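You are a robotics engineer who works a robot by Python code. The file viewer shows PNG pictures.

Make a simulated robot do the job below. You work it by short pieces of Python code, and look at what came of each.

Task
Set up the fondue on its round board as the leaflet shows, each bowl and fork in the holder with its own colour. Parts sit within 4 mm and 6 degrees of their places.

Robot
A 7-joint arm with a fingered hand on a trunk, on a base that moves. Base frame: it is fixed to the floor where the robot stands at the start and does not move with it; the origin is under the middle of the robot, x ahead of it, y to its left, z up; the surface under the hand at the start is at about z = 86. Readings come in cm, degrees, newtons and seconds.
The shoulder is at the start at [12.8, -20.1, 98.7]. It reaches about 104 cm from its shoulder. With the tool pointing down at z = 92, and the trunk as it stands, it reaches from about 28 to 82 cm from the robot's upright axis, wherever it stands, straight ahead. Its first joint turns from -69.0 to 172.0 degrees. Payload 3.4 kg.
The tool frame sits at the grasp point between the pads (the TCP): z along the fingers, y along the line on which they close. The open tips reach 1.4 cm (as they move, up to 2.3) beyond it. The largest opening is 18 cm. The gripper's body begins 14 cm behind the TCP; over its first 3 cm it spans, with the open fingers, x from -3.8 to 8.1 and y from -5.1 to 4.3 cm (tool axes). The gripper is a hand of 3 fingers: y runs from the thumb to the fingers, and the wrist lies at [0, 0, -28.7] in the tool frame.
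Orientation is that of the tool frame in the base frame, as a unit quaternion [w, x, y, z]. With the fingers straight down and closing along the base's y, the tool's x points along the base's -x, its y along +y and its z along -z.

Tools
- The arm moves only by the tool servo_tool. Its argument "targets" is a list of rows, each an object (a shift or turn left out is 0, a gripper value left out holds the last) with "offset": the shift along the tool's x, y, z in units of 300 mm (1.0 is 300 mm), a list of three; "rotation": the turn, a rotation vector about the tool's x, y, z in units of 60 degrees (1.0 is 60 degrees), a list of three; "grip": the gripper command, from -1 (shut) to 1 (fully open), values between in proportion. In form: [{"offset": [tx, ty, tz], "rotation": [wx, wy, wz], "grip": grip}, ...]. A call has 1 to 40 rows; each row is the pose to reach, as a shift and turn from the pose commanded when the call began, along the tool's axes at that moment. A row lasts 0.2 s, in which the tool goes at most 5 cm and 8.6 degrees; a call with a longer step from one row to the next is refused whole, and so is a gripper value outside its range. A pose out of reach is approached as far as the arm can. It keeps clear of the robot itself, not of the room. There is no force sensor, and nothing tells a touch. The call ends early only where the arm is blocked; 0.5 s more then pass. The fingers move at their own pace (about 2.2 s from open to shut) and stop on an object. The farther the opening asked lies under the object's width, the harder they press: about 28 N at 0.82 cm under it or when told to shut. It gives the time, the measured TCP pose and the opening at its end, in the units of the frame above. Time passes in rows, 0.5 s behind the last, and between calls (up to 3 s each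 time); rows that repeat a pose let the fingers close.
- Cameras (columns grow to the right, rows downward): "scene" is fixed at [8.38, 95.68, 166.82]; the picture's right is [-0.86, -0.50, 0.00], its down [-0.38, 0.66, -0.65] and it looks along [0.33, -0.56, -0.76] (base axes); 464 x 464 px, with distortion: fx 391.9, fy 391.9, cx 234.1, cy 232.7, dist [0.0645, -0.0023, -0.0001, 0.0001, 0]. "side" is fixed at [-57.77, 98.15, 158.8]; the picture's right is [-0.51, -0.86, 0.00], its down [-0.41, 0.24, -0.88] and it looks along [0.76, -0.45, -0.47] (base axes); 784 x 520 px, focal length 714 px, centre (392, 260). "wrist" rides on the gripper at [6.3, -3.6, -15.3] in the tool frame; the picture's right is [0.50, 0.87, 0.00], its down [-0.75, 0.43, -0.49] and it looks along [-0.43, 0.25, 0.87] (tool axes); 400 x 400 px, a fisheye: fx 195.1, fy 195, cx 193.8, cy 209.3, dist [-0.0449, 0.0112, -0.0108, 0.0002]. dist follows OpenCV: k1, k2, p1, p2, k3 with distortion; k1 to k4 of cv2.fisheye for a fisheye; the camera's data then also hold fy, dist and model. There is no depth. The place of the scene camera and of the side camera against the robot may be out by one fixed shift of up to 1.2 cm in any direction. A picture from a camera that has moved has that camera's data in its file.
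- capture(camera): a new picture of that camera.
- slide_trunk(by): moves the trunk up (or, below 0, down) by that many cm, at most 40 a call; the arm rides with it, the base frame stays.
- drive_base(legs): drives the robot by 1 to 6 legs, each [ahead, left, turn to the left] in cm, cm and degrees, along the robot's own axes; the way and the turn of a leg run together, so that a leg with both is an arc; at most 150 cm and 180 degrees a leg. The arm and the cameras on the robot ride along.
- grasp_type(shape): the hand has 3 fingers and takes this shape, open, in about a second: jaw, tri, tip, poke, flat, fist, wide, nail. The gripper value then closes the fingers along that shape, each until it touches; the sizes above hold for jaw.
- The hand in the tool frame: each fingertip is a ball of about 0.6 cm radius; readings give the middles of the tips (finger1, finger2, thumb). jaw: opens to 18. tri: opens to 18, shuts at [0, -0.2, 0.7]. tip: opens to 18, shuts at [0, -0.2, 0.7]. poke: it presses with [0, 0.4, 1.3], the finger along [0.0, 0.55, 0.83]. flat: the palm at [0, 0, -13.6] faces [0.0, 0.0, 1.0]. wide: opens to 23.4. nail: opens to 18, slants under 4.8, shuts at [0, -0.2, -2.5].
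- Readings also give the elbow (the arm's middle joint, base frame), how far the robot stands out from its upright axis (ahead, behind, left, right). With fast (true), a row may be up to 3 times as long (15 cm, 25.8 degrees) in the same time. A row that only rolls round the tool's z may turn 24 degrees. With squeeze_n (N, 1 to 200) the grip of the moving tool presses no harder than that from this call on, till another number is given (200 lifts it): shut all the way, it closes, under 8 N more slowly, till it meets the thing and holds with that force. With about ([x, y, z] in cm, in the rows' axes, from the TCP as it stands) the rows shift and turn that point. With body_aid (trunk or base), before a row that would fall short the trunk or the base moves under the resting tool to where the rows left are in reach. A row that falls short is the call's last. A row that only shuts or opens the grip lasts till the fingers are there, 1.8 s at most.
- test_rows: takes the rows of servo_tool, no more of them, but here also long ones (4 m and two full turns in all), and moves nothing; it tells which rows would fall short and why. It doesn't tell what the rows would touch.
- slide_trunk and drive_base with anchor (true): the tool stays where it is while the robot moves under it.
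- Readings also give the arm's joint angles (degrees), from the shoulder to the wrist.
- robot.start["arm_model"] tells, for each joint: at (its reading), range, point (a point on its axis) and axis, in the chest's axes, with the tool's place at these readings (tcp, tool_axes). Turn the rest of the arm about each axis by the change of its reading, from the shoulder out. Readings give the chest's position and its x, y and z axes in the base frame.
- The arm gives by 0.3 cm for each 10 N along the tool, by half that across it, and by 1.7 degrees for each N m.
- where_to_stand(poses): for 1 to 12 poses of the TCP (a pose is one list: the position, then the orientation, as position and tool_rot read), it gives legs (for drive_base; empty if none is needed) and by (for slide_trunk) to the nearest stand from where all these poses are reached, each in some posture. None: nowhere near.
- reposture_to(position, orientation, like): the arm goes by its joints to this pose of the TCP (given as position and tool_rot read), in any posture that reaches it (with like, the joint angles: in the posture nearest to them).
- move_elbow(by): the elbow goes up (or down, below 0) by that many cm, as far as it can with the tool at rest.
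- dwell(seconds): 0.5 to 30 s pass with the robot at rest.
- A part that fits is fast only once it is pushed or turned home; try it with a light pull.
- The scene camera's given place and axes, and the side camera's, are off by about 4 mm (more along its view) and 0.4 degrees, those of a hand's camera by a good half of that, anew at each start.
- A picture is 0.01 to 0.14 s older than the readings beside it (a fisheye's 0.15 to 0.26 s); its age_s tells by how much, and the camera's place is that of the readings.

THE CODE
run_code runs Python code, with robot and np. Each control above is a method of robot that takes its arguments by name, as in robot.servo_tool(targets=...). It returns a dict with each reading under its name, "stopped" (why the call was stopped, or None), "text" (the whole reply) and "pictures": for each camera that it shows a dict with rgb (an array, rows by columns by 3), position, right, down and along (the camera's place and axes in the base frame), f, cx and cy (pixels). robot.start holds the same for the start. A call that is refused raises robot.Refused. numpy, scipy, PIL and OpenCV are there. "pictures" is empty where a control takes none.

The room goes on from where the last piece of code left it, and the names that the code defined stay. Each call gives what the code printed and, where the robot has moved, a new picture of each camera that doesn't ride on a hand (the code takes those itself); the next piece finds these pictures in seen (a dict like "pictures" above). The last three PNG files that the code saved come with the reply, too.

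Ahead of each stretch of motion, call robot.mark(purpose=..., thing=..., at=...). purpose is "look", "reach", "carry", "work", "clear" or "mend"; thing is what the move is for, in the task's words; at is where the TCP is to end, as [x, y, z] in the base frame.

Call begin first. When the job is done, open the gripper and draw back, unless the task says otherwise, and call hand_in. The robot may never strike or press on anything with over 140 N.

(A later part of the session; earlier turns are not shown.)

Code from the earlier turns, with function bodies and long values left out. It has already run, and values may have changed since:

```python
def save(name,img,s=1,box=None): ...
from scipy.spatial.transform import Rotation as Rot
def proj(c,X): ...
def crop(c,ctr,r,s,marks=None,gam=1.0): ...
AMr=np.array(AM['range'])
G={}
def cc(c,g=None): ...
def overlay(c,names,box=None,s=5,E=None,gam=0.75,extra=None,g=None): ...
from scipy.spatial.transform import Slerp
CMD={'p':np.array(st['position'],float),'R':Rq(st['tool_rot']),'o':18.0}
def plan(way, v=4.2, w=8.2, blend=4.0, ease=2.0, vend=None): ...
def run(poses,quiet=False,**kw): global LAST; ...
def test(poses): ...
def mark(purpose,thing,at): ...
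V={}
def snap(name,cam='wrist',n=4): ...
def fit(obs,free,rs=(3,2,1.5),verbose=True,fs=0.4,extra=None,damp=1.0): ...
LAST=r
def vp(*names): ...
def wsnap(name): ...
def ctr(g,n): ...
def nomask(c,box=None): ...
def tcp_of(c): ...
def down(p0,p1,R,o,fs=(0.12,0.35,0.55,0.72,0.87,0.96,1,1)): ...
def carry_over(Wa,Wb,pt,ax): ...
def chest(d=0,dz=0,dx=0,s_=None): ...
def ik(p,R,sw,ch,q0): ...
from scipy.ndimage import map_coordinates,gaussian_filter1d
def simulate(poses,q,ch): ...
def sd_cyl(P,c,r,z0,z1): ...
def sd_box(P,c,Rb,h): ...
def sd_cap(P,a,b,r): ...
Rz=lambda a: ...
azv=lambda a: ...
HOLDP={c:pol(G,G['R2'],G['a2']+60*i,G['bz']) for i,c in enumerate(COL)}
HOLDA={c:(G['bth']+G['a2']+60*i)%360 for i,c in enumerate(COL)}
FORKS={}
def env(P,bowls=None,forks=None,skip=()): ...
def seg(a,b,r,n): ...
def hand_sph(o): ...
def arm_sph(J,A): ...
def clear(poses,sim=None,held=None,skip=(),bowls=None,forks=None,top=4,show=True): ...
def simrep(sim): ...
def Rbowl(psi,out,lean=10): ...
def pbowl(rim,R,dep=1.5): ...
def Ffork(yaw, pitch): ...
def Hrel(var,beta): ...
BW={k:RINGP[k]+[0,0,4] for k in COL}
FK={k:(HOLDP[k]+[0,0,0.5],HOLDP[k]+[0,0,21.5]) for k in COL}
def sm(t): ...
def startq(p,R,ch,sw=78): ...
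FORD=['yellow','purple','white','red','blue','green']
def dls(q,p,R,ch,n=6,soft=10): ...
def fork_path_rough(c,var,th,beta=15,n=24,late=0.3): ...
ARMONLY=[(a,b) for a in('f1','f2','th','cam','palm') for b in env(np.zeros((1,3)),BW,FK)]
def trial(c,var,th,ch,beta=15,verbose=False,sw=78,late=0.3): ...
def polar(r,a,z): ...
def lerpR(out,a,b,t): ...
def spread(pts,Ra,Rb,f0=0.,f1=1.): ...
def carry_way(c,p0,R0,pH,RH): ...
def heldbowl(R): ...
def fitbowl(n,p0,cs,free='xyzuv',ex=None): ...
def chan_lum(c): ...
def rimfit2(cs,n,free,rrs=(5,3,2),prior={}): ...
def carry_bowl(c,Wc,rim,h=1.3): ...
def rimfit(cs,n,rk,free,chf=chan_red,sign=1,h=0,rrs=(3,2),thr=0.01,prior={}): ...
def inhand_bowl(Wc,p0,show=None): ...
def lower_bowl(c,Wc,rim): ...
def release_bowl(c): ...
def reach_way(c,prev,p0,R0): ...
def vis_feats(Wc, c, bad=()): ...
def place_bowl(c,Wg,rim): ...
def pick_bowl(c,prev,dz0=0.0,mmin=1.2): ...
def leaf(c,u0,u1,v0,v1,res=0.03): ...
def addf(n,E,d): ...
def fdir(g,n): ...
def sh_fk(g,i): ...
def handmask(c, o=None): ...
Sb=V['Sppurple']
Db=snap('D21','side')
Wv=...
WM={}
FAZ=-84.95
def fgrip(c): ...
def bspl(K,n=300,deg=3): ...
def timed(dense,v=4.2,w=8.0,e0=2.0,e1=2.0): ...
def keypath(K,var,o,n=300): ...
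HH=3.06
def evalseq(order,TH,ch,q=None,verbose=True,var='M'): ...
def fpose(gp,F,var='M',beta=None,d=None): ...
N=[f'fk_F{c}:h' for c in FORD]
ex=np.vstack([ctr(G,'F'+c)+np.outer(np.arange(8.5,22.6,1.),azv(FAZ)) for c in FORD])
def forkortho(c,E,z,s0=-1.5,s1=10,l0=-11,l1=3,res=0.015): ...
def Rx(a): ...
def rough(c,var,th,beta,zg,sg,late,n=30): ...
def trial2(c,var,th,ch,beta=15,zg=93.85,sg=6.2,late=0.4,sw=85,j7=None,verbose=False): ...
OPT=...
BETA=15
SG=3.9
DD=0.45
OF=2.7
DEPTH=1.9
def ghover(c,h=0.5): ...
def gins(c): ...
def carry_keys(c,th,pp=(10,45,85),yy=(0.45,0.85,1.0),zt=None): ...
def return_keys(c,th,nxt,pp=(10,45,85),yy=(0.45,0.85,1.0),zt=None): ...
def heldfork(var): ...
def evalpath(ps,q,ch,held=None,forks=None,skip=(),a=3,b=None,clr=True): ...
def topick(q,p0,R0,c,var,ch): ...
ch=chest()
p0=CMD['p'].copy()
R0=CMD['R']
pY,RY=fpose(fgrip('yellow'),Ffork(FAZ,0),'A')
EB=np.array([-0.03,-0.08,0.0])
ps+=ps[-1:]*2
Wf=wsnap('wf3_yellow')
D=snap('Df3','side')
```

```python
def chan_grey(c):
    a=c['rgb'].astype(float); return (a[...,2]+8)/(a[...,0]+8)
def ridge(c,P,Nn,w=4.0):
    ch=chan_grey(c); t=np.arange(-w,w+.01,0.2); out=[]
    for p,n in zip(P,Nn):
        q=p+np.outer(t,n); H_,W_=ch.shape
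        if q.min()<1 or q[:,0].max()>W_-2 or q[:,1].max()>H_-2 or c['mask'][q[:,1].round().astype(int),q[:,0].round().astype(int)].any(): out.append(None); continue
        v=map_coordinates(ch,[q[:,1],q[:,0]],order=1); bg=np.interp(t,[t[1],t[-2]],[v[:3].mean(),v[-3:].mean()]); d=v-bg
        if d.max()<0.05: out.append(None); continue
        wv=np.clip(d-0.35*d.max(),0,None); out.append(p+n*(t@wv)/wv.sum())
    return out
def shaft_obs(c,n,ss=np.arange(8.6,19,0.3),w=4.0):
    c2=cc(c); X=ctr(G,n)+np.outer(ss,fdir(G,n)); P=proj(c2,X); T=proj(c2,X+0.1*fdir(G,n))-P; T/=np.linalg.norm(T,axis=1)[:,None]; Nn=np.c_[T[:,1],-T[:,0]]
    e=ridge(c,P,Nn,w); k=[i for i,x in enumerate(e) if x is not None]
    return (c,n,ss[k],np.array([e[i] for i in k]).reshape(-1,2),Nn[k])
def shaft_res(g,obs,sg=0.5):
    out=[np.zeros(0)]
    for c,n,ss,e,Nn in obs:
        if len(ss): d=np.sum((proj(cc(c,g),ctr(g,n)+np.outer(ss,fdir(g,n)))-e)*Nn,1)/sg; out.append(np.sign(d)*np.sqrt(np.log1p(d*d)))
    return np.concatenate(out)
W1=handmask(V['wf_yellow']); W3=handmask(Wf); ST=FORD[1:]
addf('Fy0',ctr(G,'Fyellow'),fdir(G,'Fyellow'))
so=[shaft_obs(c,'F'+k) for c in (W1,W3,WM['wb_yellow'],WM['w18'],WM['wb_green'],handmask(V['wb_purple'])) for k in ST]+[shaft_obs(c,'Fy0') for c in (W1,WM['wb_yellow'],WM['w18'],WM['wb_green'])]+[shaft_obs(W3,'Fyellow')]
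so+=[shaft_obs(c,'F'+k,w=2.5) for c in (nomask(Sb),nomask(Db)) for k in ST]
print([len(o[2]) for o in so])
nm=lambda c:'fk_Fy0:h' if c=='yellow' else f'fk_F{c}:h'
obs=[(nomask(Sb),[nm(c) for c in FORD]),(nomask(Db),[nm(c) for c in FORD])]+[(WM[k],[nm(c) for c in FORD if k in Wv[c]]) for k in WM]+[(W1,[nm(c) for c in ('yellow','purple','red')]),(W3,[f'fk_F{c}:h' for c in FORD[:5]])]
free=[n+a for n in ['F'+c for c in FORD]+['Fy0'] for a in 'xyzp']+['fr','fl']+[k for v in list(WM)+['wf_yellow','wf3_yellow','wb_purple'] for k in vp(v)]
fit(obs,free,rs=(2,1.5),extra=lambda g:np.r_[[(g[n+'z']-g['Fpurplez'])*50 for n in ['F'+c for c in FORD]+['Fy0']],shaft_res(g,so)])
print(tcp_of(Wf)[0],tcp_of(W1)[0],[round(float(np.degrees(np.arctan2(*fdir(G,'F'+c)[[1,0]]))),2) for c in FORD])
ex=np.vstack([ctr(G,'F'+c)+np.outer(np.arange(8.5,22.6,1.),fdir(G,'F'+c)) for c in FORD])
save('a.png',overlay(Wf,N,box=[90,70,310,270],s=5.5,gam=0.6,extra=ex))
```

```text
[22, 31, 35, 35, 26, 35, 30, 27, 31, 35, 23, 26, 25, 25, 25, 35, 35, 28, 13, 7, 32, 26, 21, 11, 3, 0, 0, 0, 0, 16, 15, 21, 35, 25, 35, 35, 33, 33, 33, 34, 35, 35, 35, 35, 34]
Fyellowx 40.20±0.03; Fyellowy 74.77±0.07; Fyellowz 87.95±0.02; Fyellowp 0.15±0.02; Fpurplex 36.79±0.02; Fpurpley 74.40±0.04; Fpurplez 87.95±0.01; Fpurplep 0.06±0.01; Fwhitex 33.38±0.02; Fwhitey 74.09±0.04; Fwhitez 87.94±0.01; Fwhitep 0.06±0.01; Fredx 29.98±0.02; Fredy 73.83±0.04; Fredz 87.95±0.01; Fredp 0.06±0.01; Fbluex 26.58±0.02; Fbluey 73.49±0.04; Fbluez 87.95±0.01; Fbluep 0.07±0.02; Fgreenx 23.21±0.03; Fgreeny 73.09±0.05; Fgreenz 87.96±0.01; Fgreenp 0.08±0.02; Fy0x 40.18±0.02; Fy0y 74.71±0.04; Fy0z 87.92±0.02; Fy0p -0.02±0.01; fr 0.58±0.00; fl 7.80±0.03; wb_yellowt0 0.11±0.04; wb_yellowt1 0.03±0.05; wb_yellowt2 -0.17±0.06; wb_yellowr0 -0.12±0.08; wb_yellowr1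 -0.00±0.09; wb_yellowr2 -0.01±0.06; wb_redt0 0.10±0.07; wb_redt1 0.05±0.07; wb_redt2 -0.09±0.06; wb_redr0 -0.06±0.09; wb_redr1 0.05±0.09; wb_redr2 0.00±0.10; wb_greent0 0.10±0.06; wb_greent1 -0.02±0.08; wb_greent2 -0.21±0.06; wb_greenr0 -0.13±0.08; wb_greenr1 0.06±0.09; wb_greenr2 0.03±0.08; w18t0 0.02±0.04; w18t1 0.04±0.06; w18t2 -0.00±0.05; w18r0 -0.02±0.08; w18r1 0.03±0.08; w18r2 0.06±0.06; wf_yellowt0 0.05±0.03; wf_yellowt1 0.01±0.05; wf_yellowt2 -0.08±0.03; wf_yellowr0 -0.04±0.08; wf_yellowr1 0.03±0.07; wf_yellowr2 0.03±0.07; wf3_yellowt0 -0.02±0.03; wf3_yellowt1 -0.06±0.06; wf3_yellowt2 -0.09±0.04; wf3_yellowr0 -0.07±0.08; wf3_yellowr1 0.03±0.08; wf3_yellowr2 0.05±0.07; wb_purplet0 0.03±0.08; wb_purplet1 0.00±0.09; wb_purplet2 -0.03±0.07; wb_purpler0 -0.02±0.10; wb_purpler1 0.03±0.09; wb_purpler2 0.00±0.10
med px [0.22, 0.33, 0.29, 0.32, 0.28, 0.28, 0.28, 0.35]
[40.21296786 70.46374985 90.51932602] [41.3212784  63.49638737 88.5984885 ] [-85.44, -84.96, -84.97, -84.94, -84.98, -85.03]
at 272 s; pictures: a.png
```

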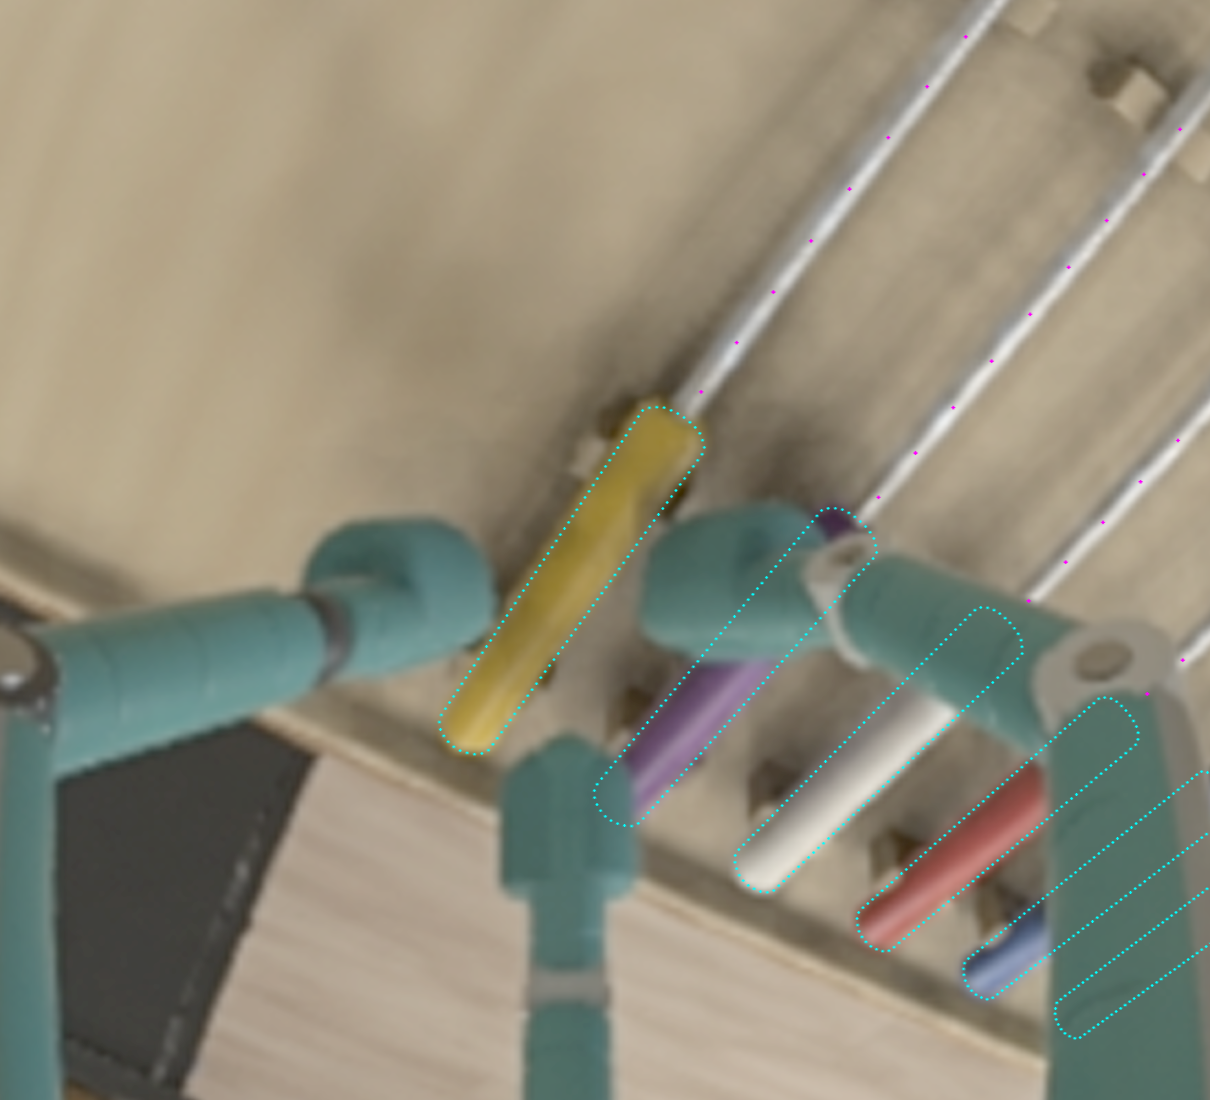

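```python
def fpose(gp,F,var='A',beta=None,d=None):
    R=F@Hrel(var,BETA if beta is None else beta); side=1 if var in('A','R') else -1
    return np.array(gp)+F[:,1]*(DD if d is None else d)*side-R[:,2]*0.74,R
def fgrip(c): return ctr(G,'F'+c)+fdir(G,'F'+c)*SG
def forkrel(Wc,n):
    # the fork in the frame of the tips: s of the ball centre, lateral offset, height of the axis above the balls
    t,R=tcp_of(Wc); b=t+R[:,2]*0.74; E=ctr(G,n); d=fdir(G,n); s=(b-E)@d; v=E+d*s-b
    a=R[:,2]-d*(R[:,2]@d); a/=np.linalg.norm(a); nn=np.cross(a,d); dt=R.T@d
    print('  s %.2f lateral(right of fork) %.2f deep %.2f beta %.1f yaw %.1f'%(s,-v@nn,-v@a,np.degrees(np.arcsin(-dt[2])),np.degrees(np.arctan2(dt[1],dt[0]))))
    return s,-v@nn,-v@a
pY,RY=fpose(fgrip('yellow'),Ffork(-85.3,0),'A'); err=tcp_of(Wf)[0]-CMD['p']; print(pY,err)
p1=pY-0.6*err
mark('reach','yellow fork',pY)
run(down(CMD['p'],p1,RY,OF,fs=(0.15,0.4,0.65,0.85,0.96,1,1)))
def view_forks(name,others,own):
    Wc=wsnap(name); Wm=handmask(Wc); ks=list(others)+([own] if own else [])
    for it in range(2):
        so=[shaft_obs(Wm,'F'+k) for k in ks]
        fit([(Wm,[f'fk_F{k}:h' for k in ks])],vp(name),rs=(2,) if it==0 else (1.5,),extra=lambda g:shaft_res(g,so),verbose=bool(it))
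    return Wc
Wf=view_forks('wf4_yellow',FORD[1:4],'yellow'); print(tcp_of(Wf)[0]); forkrel(Wf,'Fyellow')
save('a.png',overlay(Wf,N,box=[90,70,310,270],s=5.5,gam=0.6,extra=ex))
```

```text
[40.07593919 70.65693741 88.66320253] [ 0.12572836 -0.16073691 -0.02942546]
t 274.0 stop None pos [39.99, 70.64, 88.75] err [-0.01 -0.11  0.07] rot err [-0.2   0.01  0.13] open 2.5
   q [92.5, -5.1, -99.7, 67.4, -80.6, 67.2, 65.7] elbow [32.58, 28.82, 121.3] chest [-6.96, 42.29, 122.24] tips [[1.71, 1.07, 0.72], [-1.68, 1.09, 0.83], [-0.02, -1.94, 0.85]]
wf4_yellowt0 0.05±0.02; wf4_yellowt1 -0.07±0.05; wf4_yellowt2 0.01±0.03; wf4_yellowr0 -0.09±0.08; wf4_yellowr1 0.01±0.08; wf4_yellowr2 -0.05±0.06
med px [0.35]
[40.13687069 70.53601743 88.77833319]
  s 4.03 lateral(right of fork) 0.40 deep -0.12 beta 14.9 yaw 0.1
at 274 s; pictures: scene, side, a.png
```

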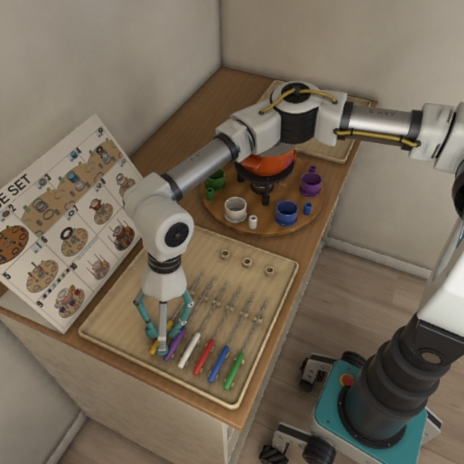

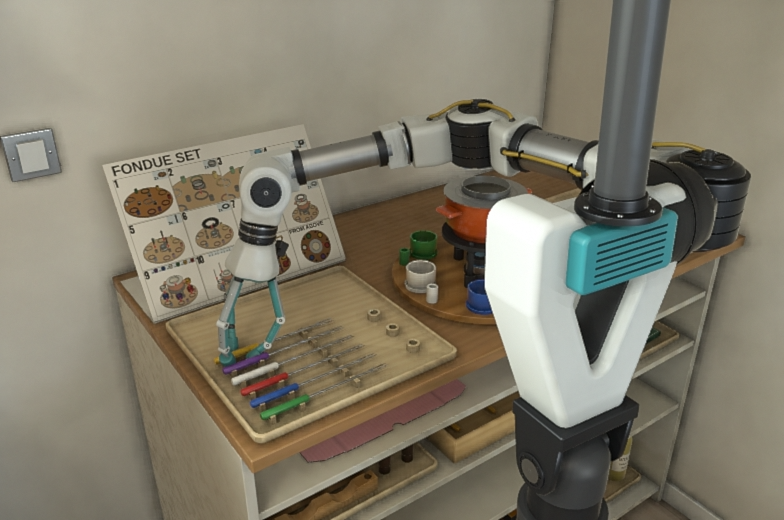

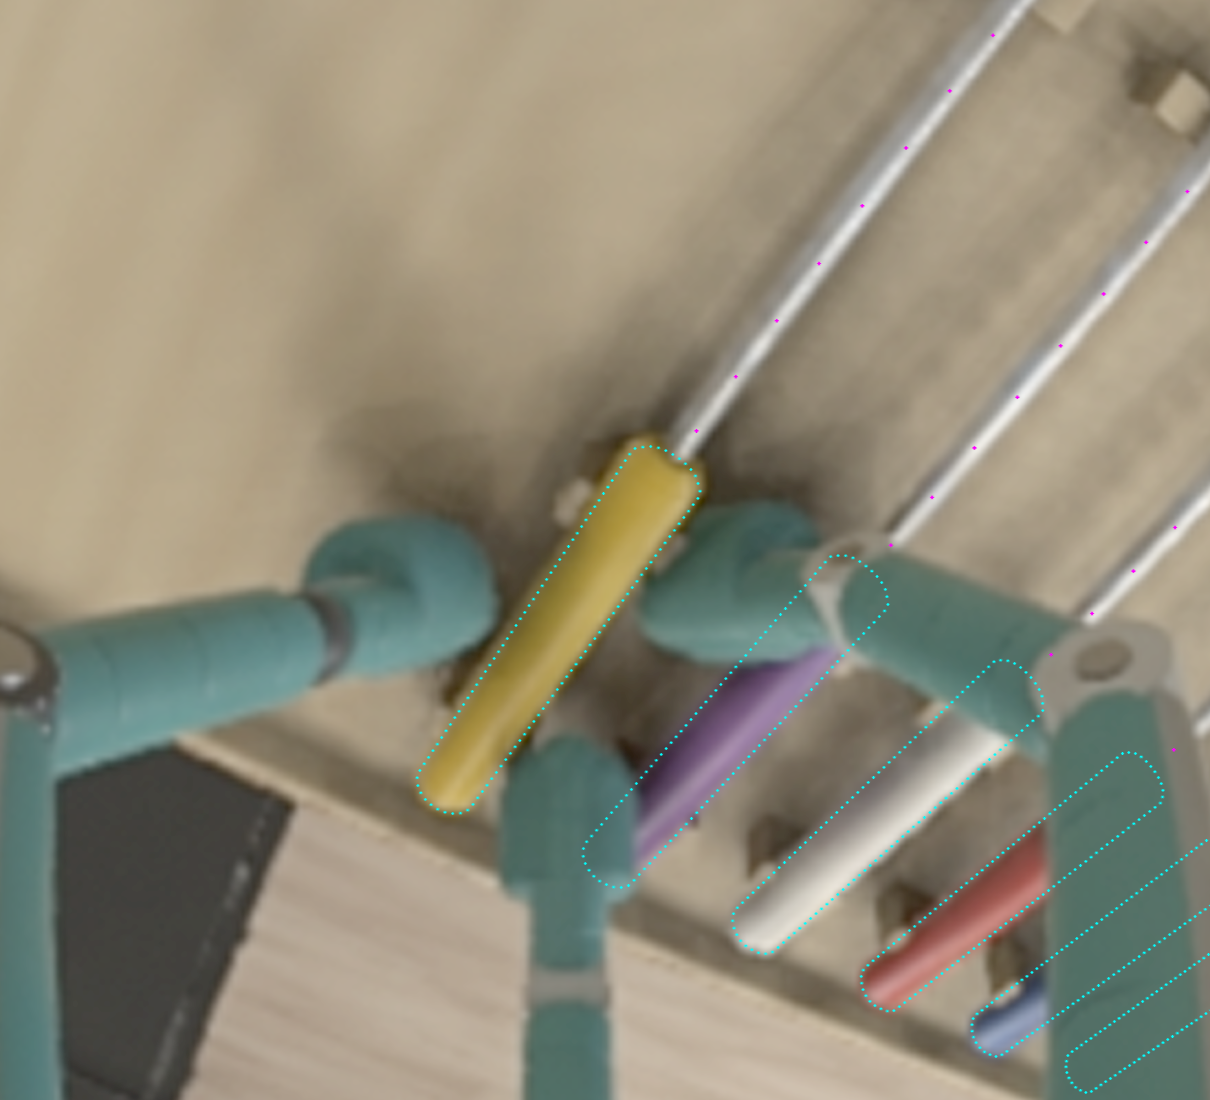

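```python
pg=CMD['p']+[0,0.03,-0.05]
run([(pg,RY,0.0)]*2,squeeze_n=6)
Wf5=view_forks('wf5_yellow',FORD[1:4],None); D=snap('Df5','side'); S=snap('Sf5','scene')
def fitfork(n,E,d,Wc,others=(),free='xyzpq',extra=None,verbose=True):
    addf(n,E,d); Wm=handmask(Wc) if Wc is not None else None
    cs=([Wm] if Wm is not None else [])+list(others)
    for rs in ((3,),(2,),(1.5,)):
        so=[shaft_obs(c,n,w=4.5 if c['kind']=='W' else 2.5) for c in cs]
        fit([(c,[f'fk_{n}:h']) for c in cs],[n+k for k in free],rs=rs,extra=lambda g:np.r_[shaft_res(g,so),extra(g) if extra else []],verbose=verbose and rs==(1.5,))
    return ctr(G,n),fdir(G,n)
def showfork(c,n,box=None,s=5,gam=0.6,more=[]):
    exx=ctr(G,n)+np.outer(np.arange(8.5,22.6,1.),fdir(G,n))
    if box is None:
        u=proj(cc(c),np.vstack([ctr(G,n)-fdir(G,n)*4,exx])); box=[int(u[:,0].min())-14,int(u[:,1].min())-14,int(u[:,0].max())+14,int(u[:,1].max())+14]
    return overlay(c,[f'fk_{n}:h']+more,box=box,s=s,gam=gam,extra=exx)
E,d=fitfork('Hy',ctr(G,'Fyellow'),fdir(G,'Fyellow'),Wf5,[D,S]); print(E,d); forkrel(Wf5,'Hy')
save('a.png',showfork(Wf5,'Hy',box=[90,40,310,250])); save('b.png',showfork(D,'Hy',s=9))
```

```text
t 275.4 stop None pos [39.91, 70.63, 88.7] err [-0.09 -0.15  0.07] rot err [-0.2   0.03 -0.03] open 1.28
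   q [92.4, -5.0, -99.8, 67.5, -80.7, 67.1, 65.8] elbow [32.58, 28.82, 121.3] chest [-6.95, 42.29, 122.24] tips [[0.69, 0.55, 0.63], [-0.69, 0.62, 0.53], [0.03, -1.41, 0.8]]
wf5_yellowt0 0.12±0.02; wf5_yellowt1 -0.02±0.06; wf5_yellowt2 -0.17±0.04; wf5_yellowr0 -0.09±0.08; wf5_yellowr1 0.08±0.09; wf5_yellowr2 -0.01±0.07
med px [0.36]
Hyx 40.13±0.02; Hyy 74.67±0.04; Hyz 87.88±0.04; Hyp 0.03±0.01; Hyq 0.44±0.03
med px [0.73, 0.39, 0.4]
[40.13402576 74.66790879 87.88065754] [ 0.07641622 -0.99610463  0.04400146]
  s 3.92 lateral(right of fork) 0.37 deep 0.24 beta 17.3 yaw 0.3
at 275 s; pictures: scene, side, a.png, b.png
```

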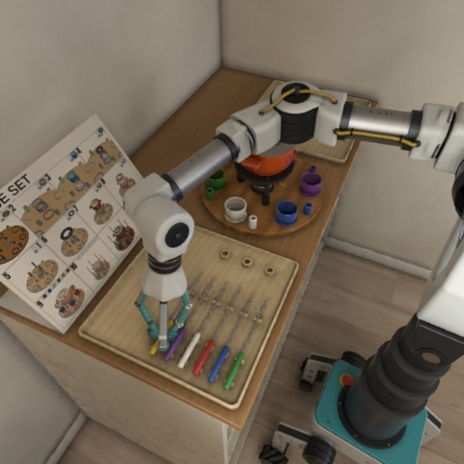

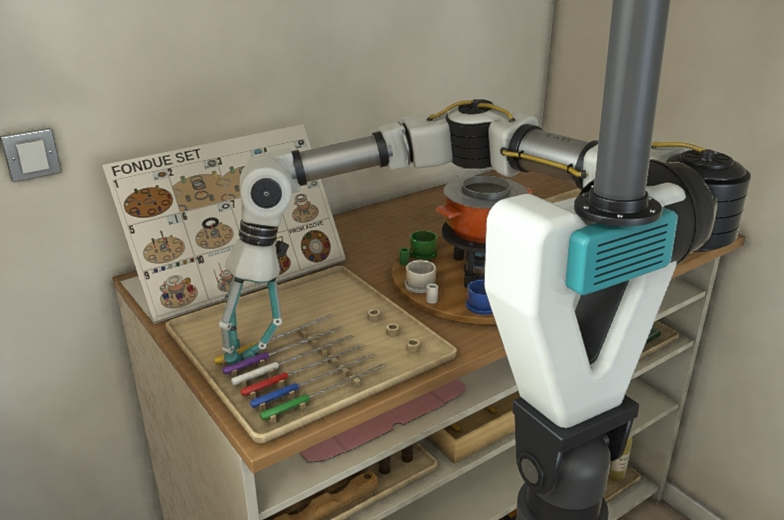

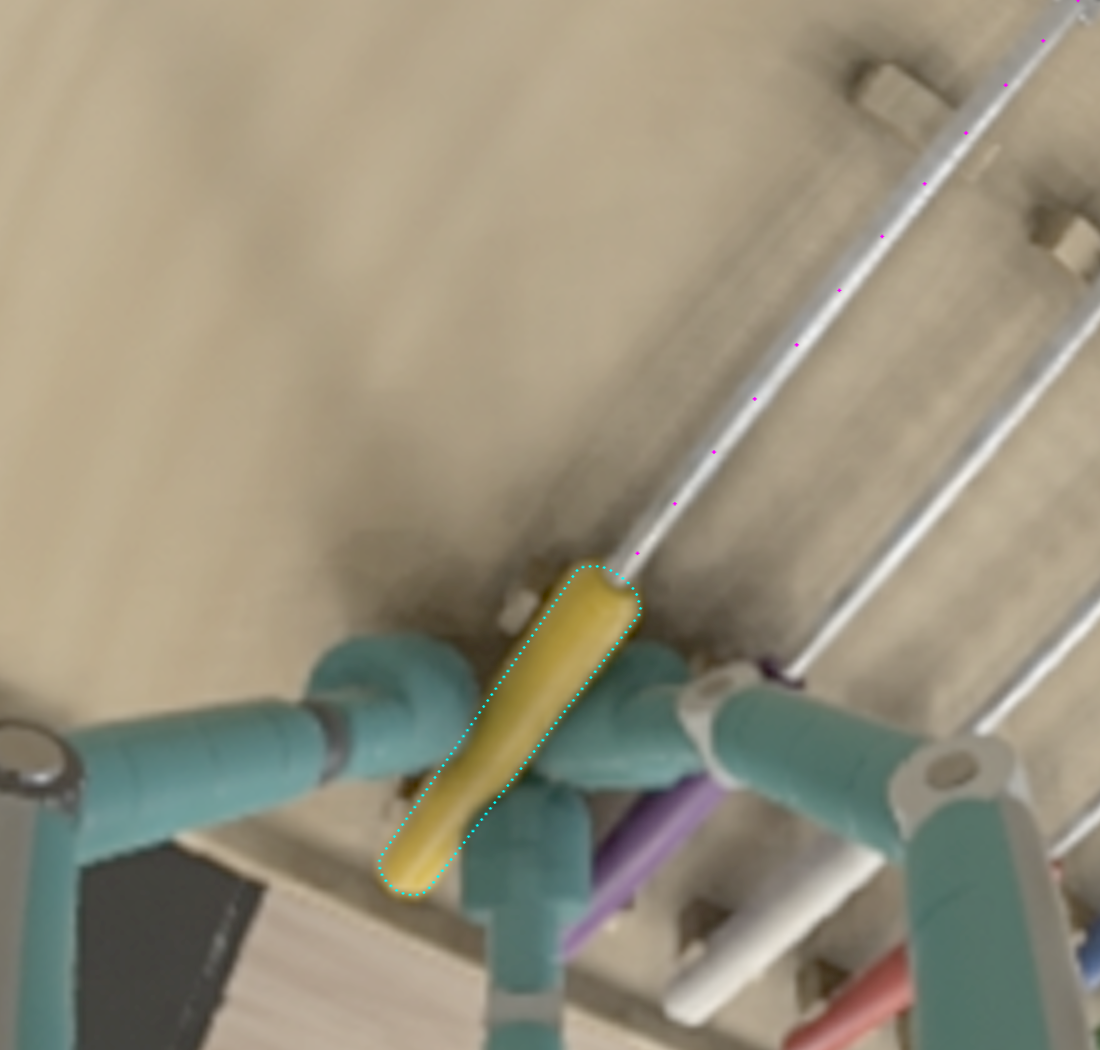

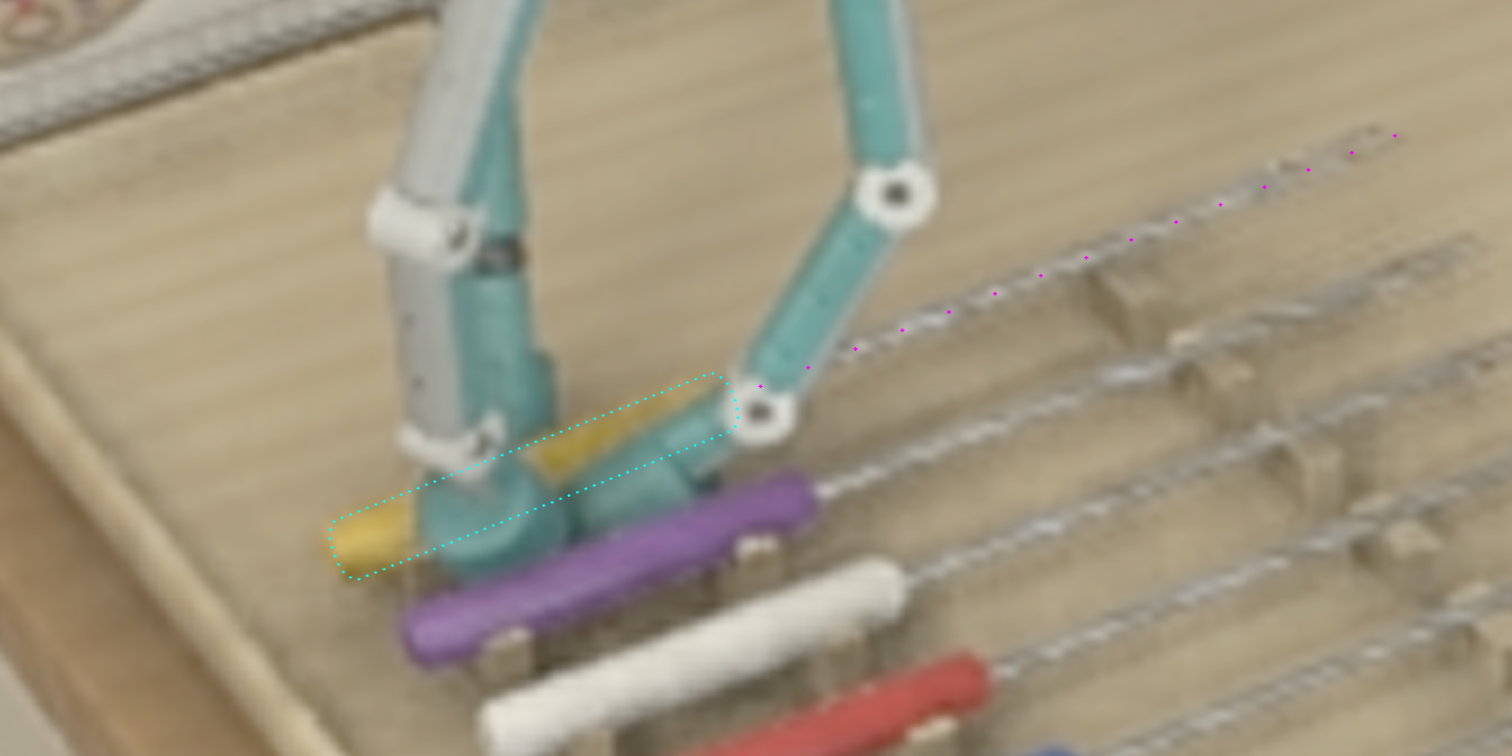

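```python
mark('carry','yellow fork',fpose(gins('yellow'),Ffork(82,90))[0])
p0=CMD['p'].copy()
run([(p0+[0,0,dz],RY,0.0) for dz in (0.2,0.6,1.2,1.8,2.0,2.0,2.0)])
Wf6=view_forks('wf6_yellow',FORD[1:4],None); D=snap('Df6','side'); S=snap('Sf6','scene')
E0,d0=carry_over(Wf5,Wf6,E,d)
E,d=fitfork('Hy',E0,d0,Wf6,[D,S]); print(E,d,E0,d0); forkrel(Wf6,'Hy')
save('a.png',np.hstack([crop(Wf5,(205,150),90,4,gam=0.6),crop(Wf6,(205,150),90,4,gam=0.6)])); save('b.png',showfork(D,'Hy',s=9))
```

```text
t 276.9 stop None pos [39.86, 70.65, 90.6] err [-0.14 -0.13 -0.03] rot err [-0.2   0.03 -0.03] open 1.16
   q [94.0, -4.8, -98.7, 68.2, -79.8, 68.5, 66.2] elbow [32.78, 28.68, 122.71] chest [-6.96, 42.29, 122.24] tips [[0.66, 0.49, 0.72], [-0.63, 0.53, 0.66], [0.03, -1.41, 0.8]]
wf6_yellowt0 0.06±0.03; wf6_yellowt1 -0.03±0.05; wf6_yellowt2 -0.10±0.04; wf6_yellowr0 -0.07±0.08; wf6_yellowr1 0.05±0.09; wf6_yellowr2 -0.03±0.07
med px [0.35]
Hyx 40.11±0.02; Hyy 74.68±0.04; Hyz 89.70±0.04; Hyp 0.04±0.01; Hyq 0.15±0.03
med px [0.6, 0.18, 0.49]
[40.10722557 74.68012109 89.70381009] [ 0.07169185 -0.99576219  0.05760153] [40.04411312 74.70280725 89.84780121] [ 0.07619597 -0.99590514  0.04276614]
  s 3.90 lateral(right of fork) 0.42 deep 0.16 beta 18.1 yaw 0.5
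at 277 s; pictures: scene, side, a.png, b.png
```

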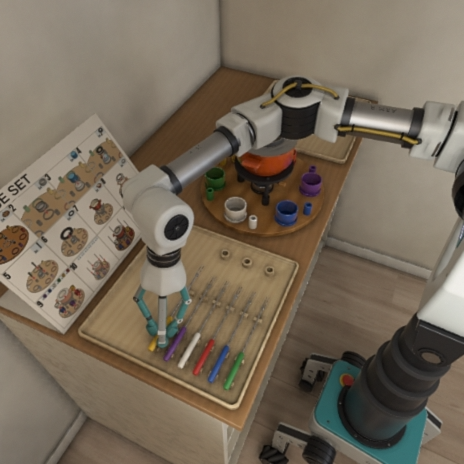

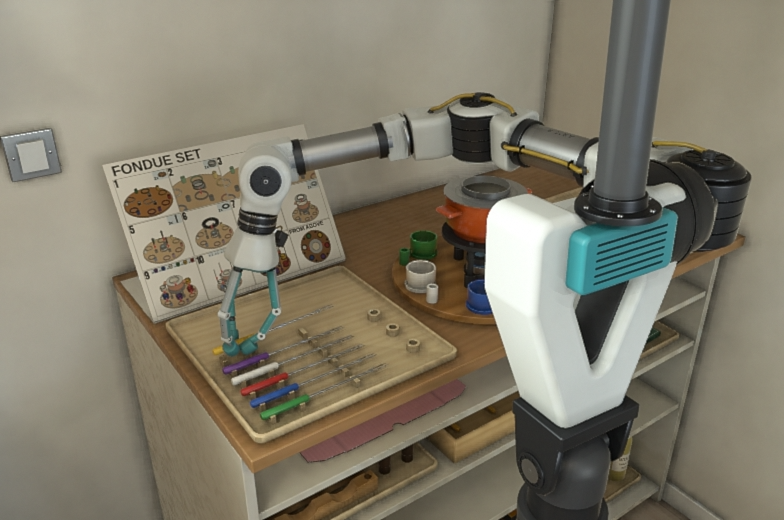

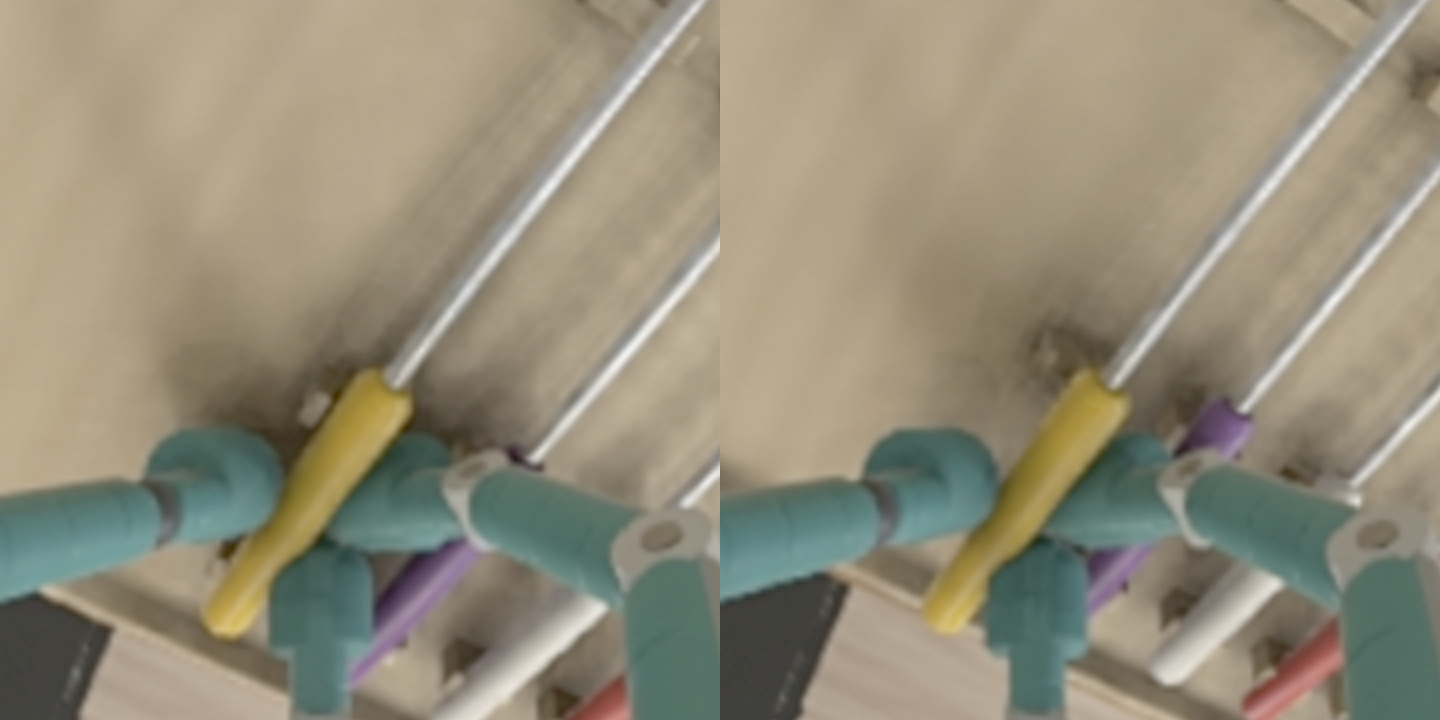

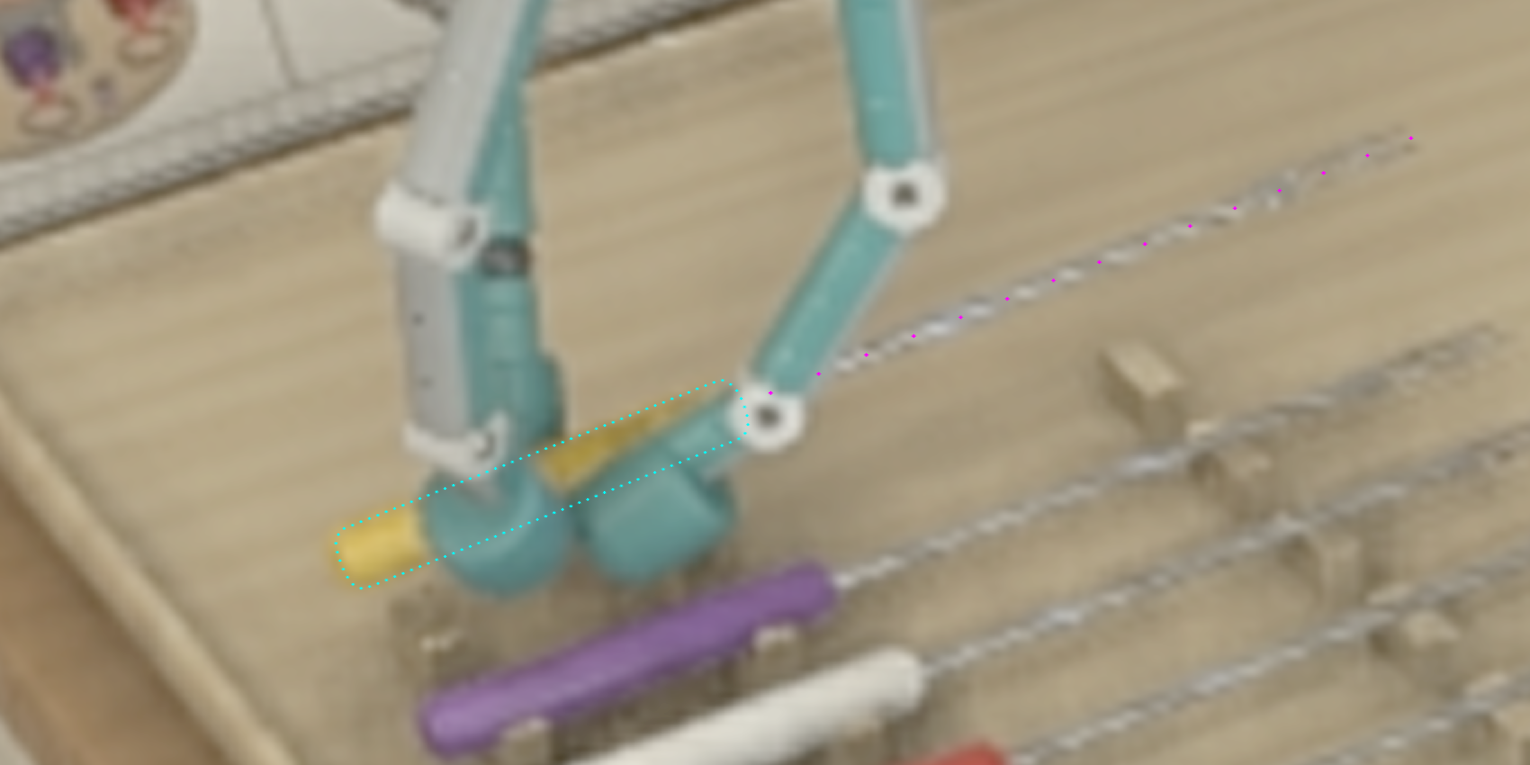

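```python
def inhand(Wc,n):
    t,R=tcp_of(Wc); E=ctr(G,n); d=fdir(G,n); a=R[:,2]-d*(R[:,2]@d); a/=np.linalg.norm(a); F=np.array([d,np.cross(a,d),a]).T; g=E+d*SG
    return dict(p=F.T@(t-g),R=F.T@R,g=g,F=F)
def hpose(H,g,F): return np.array(g)+F@H['p'],F@H['R']
def hheld(H): s=np.arange(0.5,22.5,1.0); return (np.outer(s-SG,[1,0,0])-H['p'])@H['R'],np.where(s<7.8,0.55,0.25)
EE=np.array([0.05,-0.05,0.03])
def carry_plan(c,H,th,pp=(10,45,85),yy=(0.45,0.85,1.0),zt=None,h=0.6,v=3.8,w=7.6):
    K=np.array(carry_keys(c,th,pp,yy,zt)); g0=H['g']; pi0=np.degrees(np.arcsin(H['F'][2,0]))
    K[0,:3]=g0; K[1,:3]=g0+[0,0,3]; K[:3,4]=np.maximum(K[:3,4],pi0); K[3:5,4]=np.maximum(K[3:5,4],pi0); K[-1,:3]=ghover(c,h)+[0,0,0.5]
    B=bspl(K,300); dense=[(*hpose(H,k[:3],Ffork(k[3],k[4])),0.0) for k in B]
    # blend the small difference to the commanded pose out over the first part
    dp=CMD['p']-dense[0][0]; dr=Rot.from_matrix(CMD['R']@dense[0][1].T).as_rotvec(); f=np.clip(1-np.linspace(0,1,300)*5,0,1)
    dense=[(p+dp*x-EE*(1-x),Rot.from_rotvec(dr*x).as_matrix()@R,o) for (p,R,o),x in zip(dense,f)]
    ps=timed(dense,v,w,1.5,2.5); pe,Re,_=ps[-1]
    return ps+[(pe-[0,0,dz],Re,0.0) for dz in (0.3,0.5,0.5,0.5)]
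H=inhand(Wf6,'Hy'); ch=chest(); q=LAST['joint angles']; fk={k:v for k,v in FORKS.items() if k!='yellow'}
SK=lambda c:[('held','h'+c),('held','board'),('held','counter')]
for th in (-278,-272):
  for pp,yy,zt in (((0,15,50),(0.3,0.65,0.95),110),((0,20,60),(0.25,0.6,0.92),110),((10,35,75),(0.25,0.6,0.92),110),((10,35,75),(0.25,0.6,0.92),105),((25,65,90),(0.3,0.7,0.97),108),((0,10,45),(0.2,0.55,0.9),106)):
    ps=carry_plan('yellow',H,th,pp,yy,zt); pe=(*hpose(H,gins('yellow')-[0,0,0.4],Ffork(th,90)),1.2)
    r_=evalpath([(a,b,1.2) for a,b,_ in ps]+[pe],q,ch,hheld(H),fk,SK('yellow')+[(f,'hyellow') for f in('f1','f2','th')]); print(th,pp,yy,zt,r_['s'])
```

```text
-278 (0, 15, 50) (0.3, 0.65, 0.95) 110 n 39 err 0.0 m3(J7) minJ6 69 step 8 q [68, 43, -88, 28, -15, 91, 155] th-byellow 0.8@35; f2-board 1.9@35; f2-byellow 2.2@35; f2-counter 2.6@35
-278 (0, 20, 60) (0.25, 0.6, 0.92) 110 n 38 err 1.0 m1(J3) minJ6 70 step 36 q [76, 45, -113, 33, 5, 88, 150] th-byellow 0.8@34; f2-board 1.9@34; f2-byellow 2.2@34; f2-counter 2.6@34
-278 (10, 35, 75) (0.25, 0.6, 0.92) 110 n 38 err 6.8 m1(J3) minJ6 69 step 20 q [83, 44, -135, 38, 21, 87, 144] th-byellow 0.8@34; f2-board 1.9@34; f2-byellow 2.2@34; f2-counter 2.6@34
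-278 (10, 35, 75) (0.25, 0.6, 0.92) 105 n 37 err 6.4 m1(J6) minJ6 70 step 30 q [81, 45, -129, 36, 17, 87, 146] th-byellow 0.8@33; f2-board 1.9@33; f2-byellow 2.2@33; f2-counter 2.6@33
-278 (25, 65, 90) (0.3, 0.7, 0.97) 108 n 38 err 5.4 m1(J6) minJ6 69 step 19 q [77, 45, -118, 34, 8, 87, 149] th-byellow 0.8@34; f2-board 1.9@34; f2-byellow 2.2@34; f2-counter 2.6@34
-278 (0, 10, 45) (0.2, 0.55, 0.9) 106 n 39 err 0.0 m3(J4) minJ6 69 step 8 q [67, 43, -83, 27, -19, 91, 156] th-byellow 0.8@35; f2-board 1.9@35; f2-byellow 2.2@35; f2-counter 2.6@35
-272 (0, 15, 50) (0.3, 0.65, 0.95) 110 n 39 err 0.6 m2(J4) minJ6 69 step 25 q [77, 35, -142, 18, 29, 101, 145] th-byellow 0.8@35; f2-board 2.0@35; f2-counter 2.6@35; f2-byellow 2.7@35
-272 (0, 20, 60) (0.25, 0.6, 0.92) 110 n 38 err 4.7 m2(J6) minJ6 69 step 30 q [77, 35, -142, 18, 29, 101, 145] th-byellow 0.8@34; f2-board 2.0@34; f2-counter 2.6@34; f2-byellow 2.7@34
-272 (10, 35, 75) (0.25, 0.6, 0.92) 110 n 37 err 7.6 m3(J6) minJ6 69 step 20 q [77, 35, -142, 18, 29, 101, 145] th-byellow 0.8@33; f2-board 2.0@33; f2-counter 2.6@33; f2-byellow 2.7@33
-272 (10, 35, 75) (0.25, 0.6, 0.92) 105 n 37 err 6.6 m1(J6) minJ6 69 step 29 q [77, 35, -142, 18, 29, 101, 145] th-byellow 0.8@33; f2-board 2.0@33; f2-counter 2.6@33; f2-byellow 2.7@33
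-272 (25, 65, 90) (0.3, 0.7, 0.97) 108 n 37 err 9.8 m3(J6) minJ6 70 step 20 q [77, 35, -142, 18, 29, 101, 145] th-byellow 0.8@33; f2-board 2.0@33; f2-counter 2.6@33; f2-byellow 2.7@33
-272 (0, 10, 45) (0.2, 0.55, 0.9) 106 n 39 err 1.4 m2(J4) minJ6 69 step 28 q [78, 36, -141, 19, 29, 100, 145] th-byellow 0.8@35; f2-board 2.0@35; f2-counter 2.6@35; f2-byellow 2.7@35
at 277 s; pictures: none, as the robot has not moved
```

```python
import inspect
print(FORKS.keys(), EE, HH, DEPTH)
FORKS.pop('yellow',None)
q0=np.array(LAST['joint angles'])
for th,pp,yy,zt in [(-278,(0,15,50),(0.3,0.65,0.95),110),(-280,(0,15,50),(0.3,0.65,0.95),110),(-278,(0,10,45),(0.3,0.65,0.95),110),(-278,(0,15,50),(0.3,0.65,0.95),106)]:
    ps=carry_plan('yellow',H,th,pp,yy,zt)
    ev=evalpath(ps,q0,chest(),held=hheld(H),forks=FORKS,skip=SK('yellow'))
    print(th,pp,yy,zt,ev['s']); print('  test',test(ps))
ps=carry_plan('yellow',H,-278,(0,15,50),(0.3,0.65,0.95),110)
ev=evalpath(ps,q0,chest(),held=hheld(H),forks=FORKS,skip=SK('yellow'))
for p,qq in zip(ps,ev['Q']): print(p[0].round(1),qq.round())
```

```text
dict_keys(['yellow', 'purple', 'white', 'red', 'blue', 'green']) [ 0.05 -0.05  0.03] 3.06 1.9
-278 (0, 15, 50) (0.3, 0.65, 0.95) 110 n 38 err 0.0 m3(J7) minJ6 69 step 8 q [70, 47, -87, 34, -16, 89, 158] f2-byellow 2.6@32; held-byellow 2.8@32; f2-hyellow 2.9@32; th-byellow 3.6@32
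would fall short: row 28, 29, 30, 31, 32, 33, 34, 35, 36, 37, 38 (row 28: joint 3 at its end (1 is at the shoulder); short by 1.5 cm and 337.0 degrees; another posture of the arm reaches the last pose; with body_aid the robot looks for a place from which the rows are in reach)
fingertips at the last pose, as now bent (base frame): [[60.1, 14.7, 95.9], [60.0, 14.2, 94.6], [58.2, 14.7, 95.2]]
  test False
-280 (0, 15, 50) (0.3, 0.65, 0.95) 110 n 38 err 0.0 m2(J7) minJ6 70 step 10 q [73, 50, -96, 41, -9, 83, 157] f2-byellow 2.4@32; held-byellow 2.8@32; f2-hyellow 2.9@32; th-byellow 3.6@32
would fall short: row 27, 28, 29, 30, 31, 32, 33, 34, 35, 36, 37, 38 (row 27: joint 7 at its end (1 is at the shoulder); short by 0.1 cm and 12.0 degrees; another posture of the arm reaches the last pose; with body_aid the robot looks for a place from which the rows are in reach)
fingertips at the last pose, as now bent (base frame): [[60.1, 14.6, 95.9], [60.0, 14.2, 94.6], [58.2, 14.7, 95.2]]
  test False
-278 (0, 10, 45) (0.3, 0.65, 0.95) 110 n 39 err 0.0 m2(J7) minJ6 69 step 8 q [71, 47, -90, 34, -14, 88, 158] f2-byellow 2.6@33; held-byellow 2.8@33; f2-hyellow 2.9@33; th-byellow 3.6@33
would fall short: row 28, 29, 30, 31, 32, 33, 34, 35, 36, 37, 38, 39 (row 28: joint 3 at its end (1 is at the shoulder); short by 1.3 cm and 303.0 degrees; another posture of the arm reaches the last pose; with body_aid the robot looks for a place from which the rows are in reach)
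fingertips at the last pose, as now bent (base frame): [[60.1, 14.7, 95.9], [60.0, 14.2, 94.6], [58.2, 14.7, 95.2]]
  test False
-278 (0, 15, 50) (0.3, 0.65, 0.95) 106 n 38 err 0.0 m5(J7) minJ6 69 step 9 q [70, 47, -88, 34, -16, 89, 158] f2-byellow 2.6@32; held-byellow 2.8@32; f2-hyellow 2.9@32; th-byellow 3.6@32
would fall short: row 28, 29, 30, 31, 32, 33, 34, 35, 36, 37, 38 (row 28: joint 4 at its end (1 is at the shoulder); short by 1.2 cm and 336.0 degrees; another posture of the arm reaches the last pose; with body_aid the robot looks for a place from which the rows are in reach)
fingertips at the last pose, as now bent (base frame): [[60.1, 14.7, 95.9], [60.0, 14.2, 94.6], [58.2, 14.7, 95.2]]
  test False
[40.  70.8 91.9] [ 95.  -5. -98.  68. -79.  69.  66.]
[40.1 70.5 95.3] [ 98.  -4. -97.  69. -78.  71.  72.]
[40.4 69.4 98.8] [102.  -3. -96.  72. -77.  72.  80.]
[ 41.   67.7 101.4] [105.  -0. -95.  75. -77.  73.  88.]
[ 41.8  65.5 103.5] [107.   3. -95.  77. -77.  74.  96.]
[ 42.7  63.  105.3] [110.   5. -95.  79. -76.  75. 103.]
[ 43.6  60.3 106.7] [112.   8. -96.  81. -76.  77. 109.]
[ 44.5  57.6 107.9] [113.  11. -96.  82. -76.  78. 115.]
[ 45.5  54.9 108.9] [115.  13. -97.  83. -75.  80. 121.]
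[ 46.4  52.3 109.6] [116.  15. -98.  83. -75.  81. 126.]
[ 47.3  49.7 110.3] [117.  17. -99.  82. -74.  83. 131.]
[ 48.2  47.2 110.7] [ 118.   18. -100.   81.  -74.   85.  136.]
[ 49.2  44.7 111.1] [ 119.   20. -101.   79.  -73.   87.  140.]
[ 50.1  42.3 111.4] [ 119.   21. -102.   77.  -72.   88.  143.]
[ 51.   39.8 111.6] [ 119.   22. -104.   75.  -71.   90.  147.]
[ 52.   37.4 111.8] [ 119.   23. -105.   72.  -70.   92.  150.]
[ 52.9  35.1 111.9] [ 118.   24. -106.   68.  -68.   94.  152.]
[ 53.9  32.8 111.9] [ 118.   25. -106.   64.  -67.   95.  155.]
[ 54.9  30.5 111.9] [ 117.   26. -107.   60.  -65.   97.  157.]
[ 55.9  28.3 111.8] [ 116.   27. -108.   55.  -63.   98.  159.]
[ 56.8  26.2 111.6] [ 114.   28. -108.   50.  -61.  100.  160.]
[ 57.8  24.1 111.4] [ 113.   28. -108.   45.  -59.  101.  162.]
[ 58.7  22.1 111.1] [ 111.   29. -108.   39.  -57.  102.  163.]
[ 59.5  20.2 110.7] [ 109.   30. -107.   34.  -54.  103.  164.]
[ 60.3  18.5 110.2] [ 106.   31. -106.   30.  -51.  103.  165.]
[ 60.9  17.  109.4] [ 103.   33. -105.   27.  -47.  103.  167.]
[ 61.4  15.7 108.5] [ 100.   35. -103.   25.  -43.  101.  168.]
[ 61.7  14.7 107.3] [  97.   38. -100.   25.  -39.   99.  169.]
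[ 61.8  14.1 105.9] [ 92.  41. -97.  27. -34.  97. 169.]
[ 61.7  13.8 104.2] [ 87.  43. -94.  29. -28.  94. 168.]
[ 61.2  13.7 102. ] [ 81.  46. -91.  32. -22.  92. 165.]
[60.1 13.9 98.8] [ 74.  47. -88.  35. -17.  89. 161.]
[59.6 14.  96.6] [ 71.  47. -87.  35. -16.  88. 159.]
[59.5 14.  95.9] [ 70.  47. -87.  35. -16.  89. 159.]
[59.5 14.  95.6] [ 70.  47. -87.  34. -16.  89. 158.]
[59.5 14.  95.4] [ 70.  47. -87.  34. -16.  89. 158.]
[59.5 14.  95.4] [ 70.  47. -87.  34. -16.  89. 158.]
[59.5 14.  95.4] [ 70.  47. -87.  34. -16.  89. 158.]
at 277 s; pictures: scene, side
```

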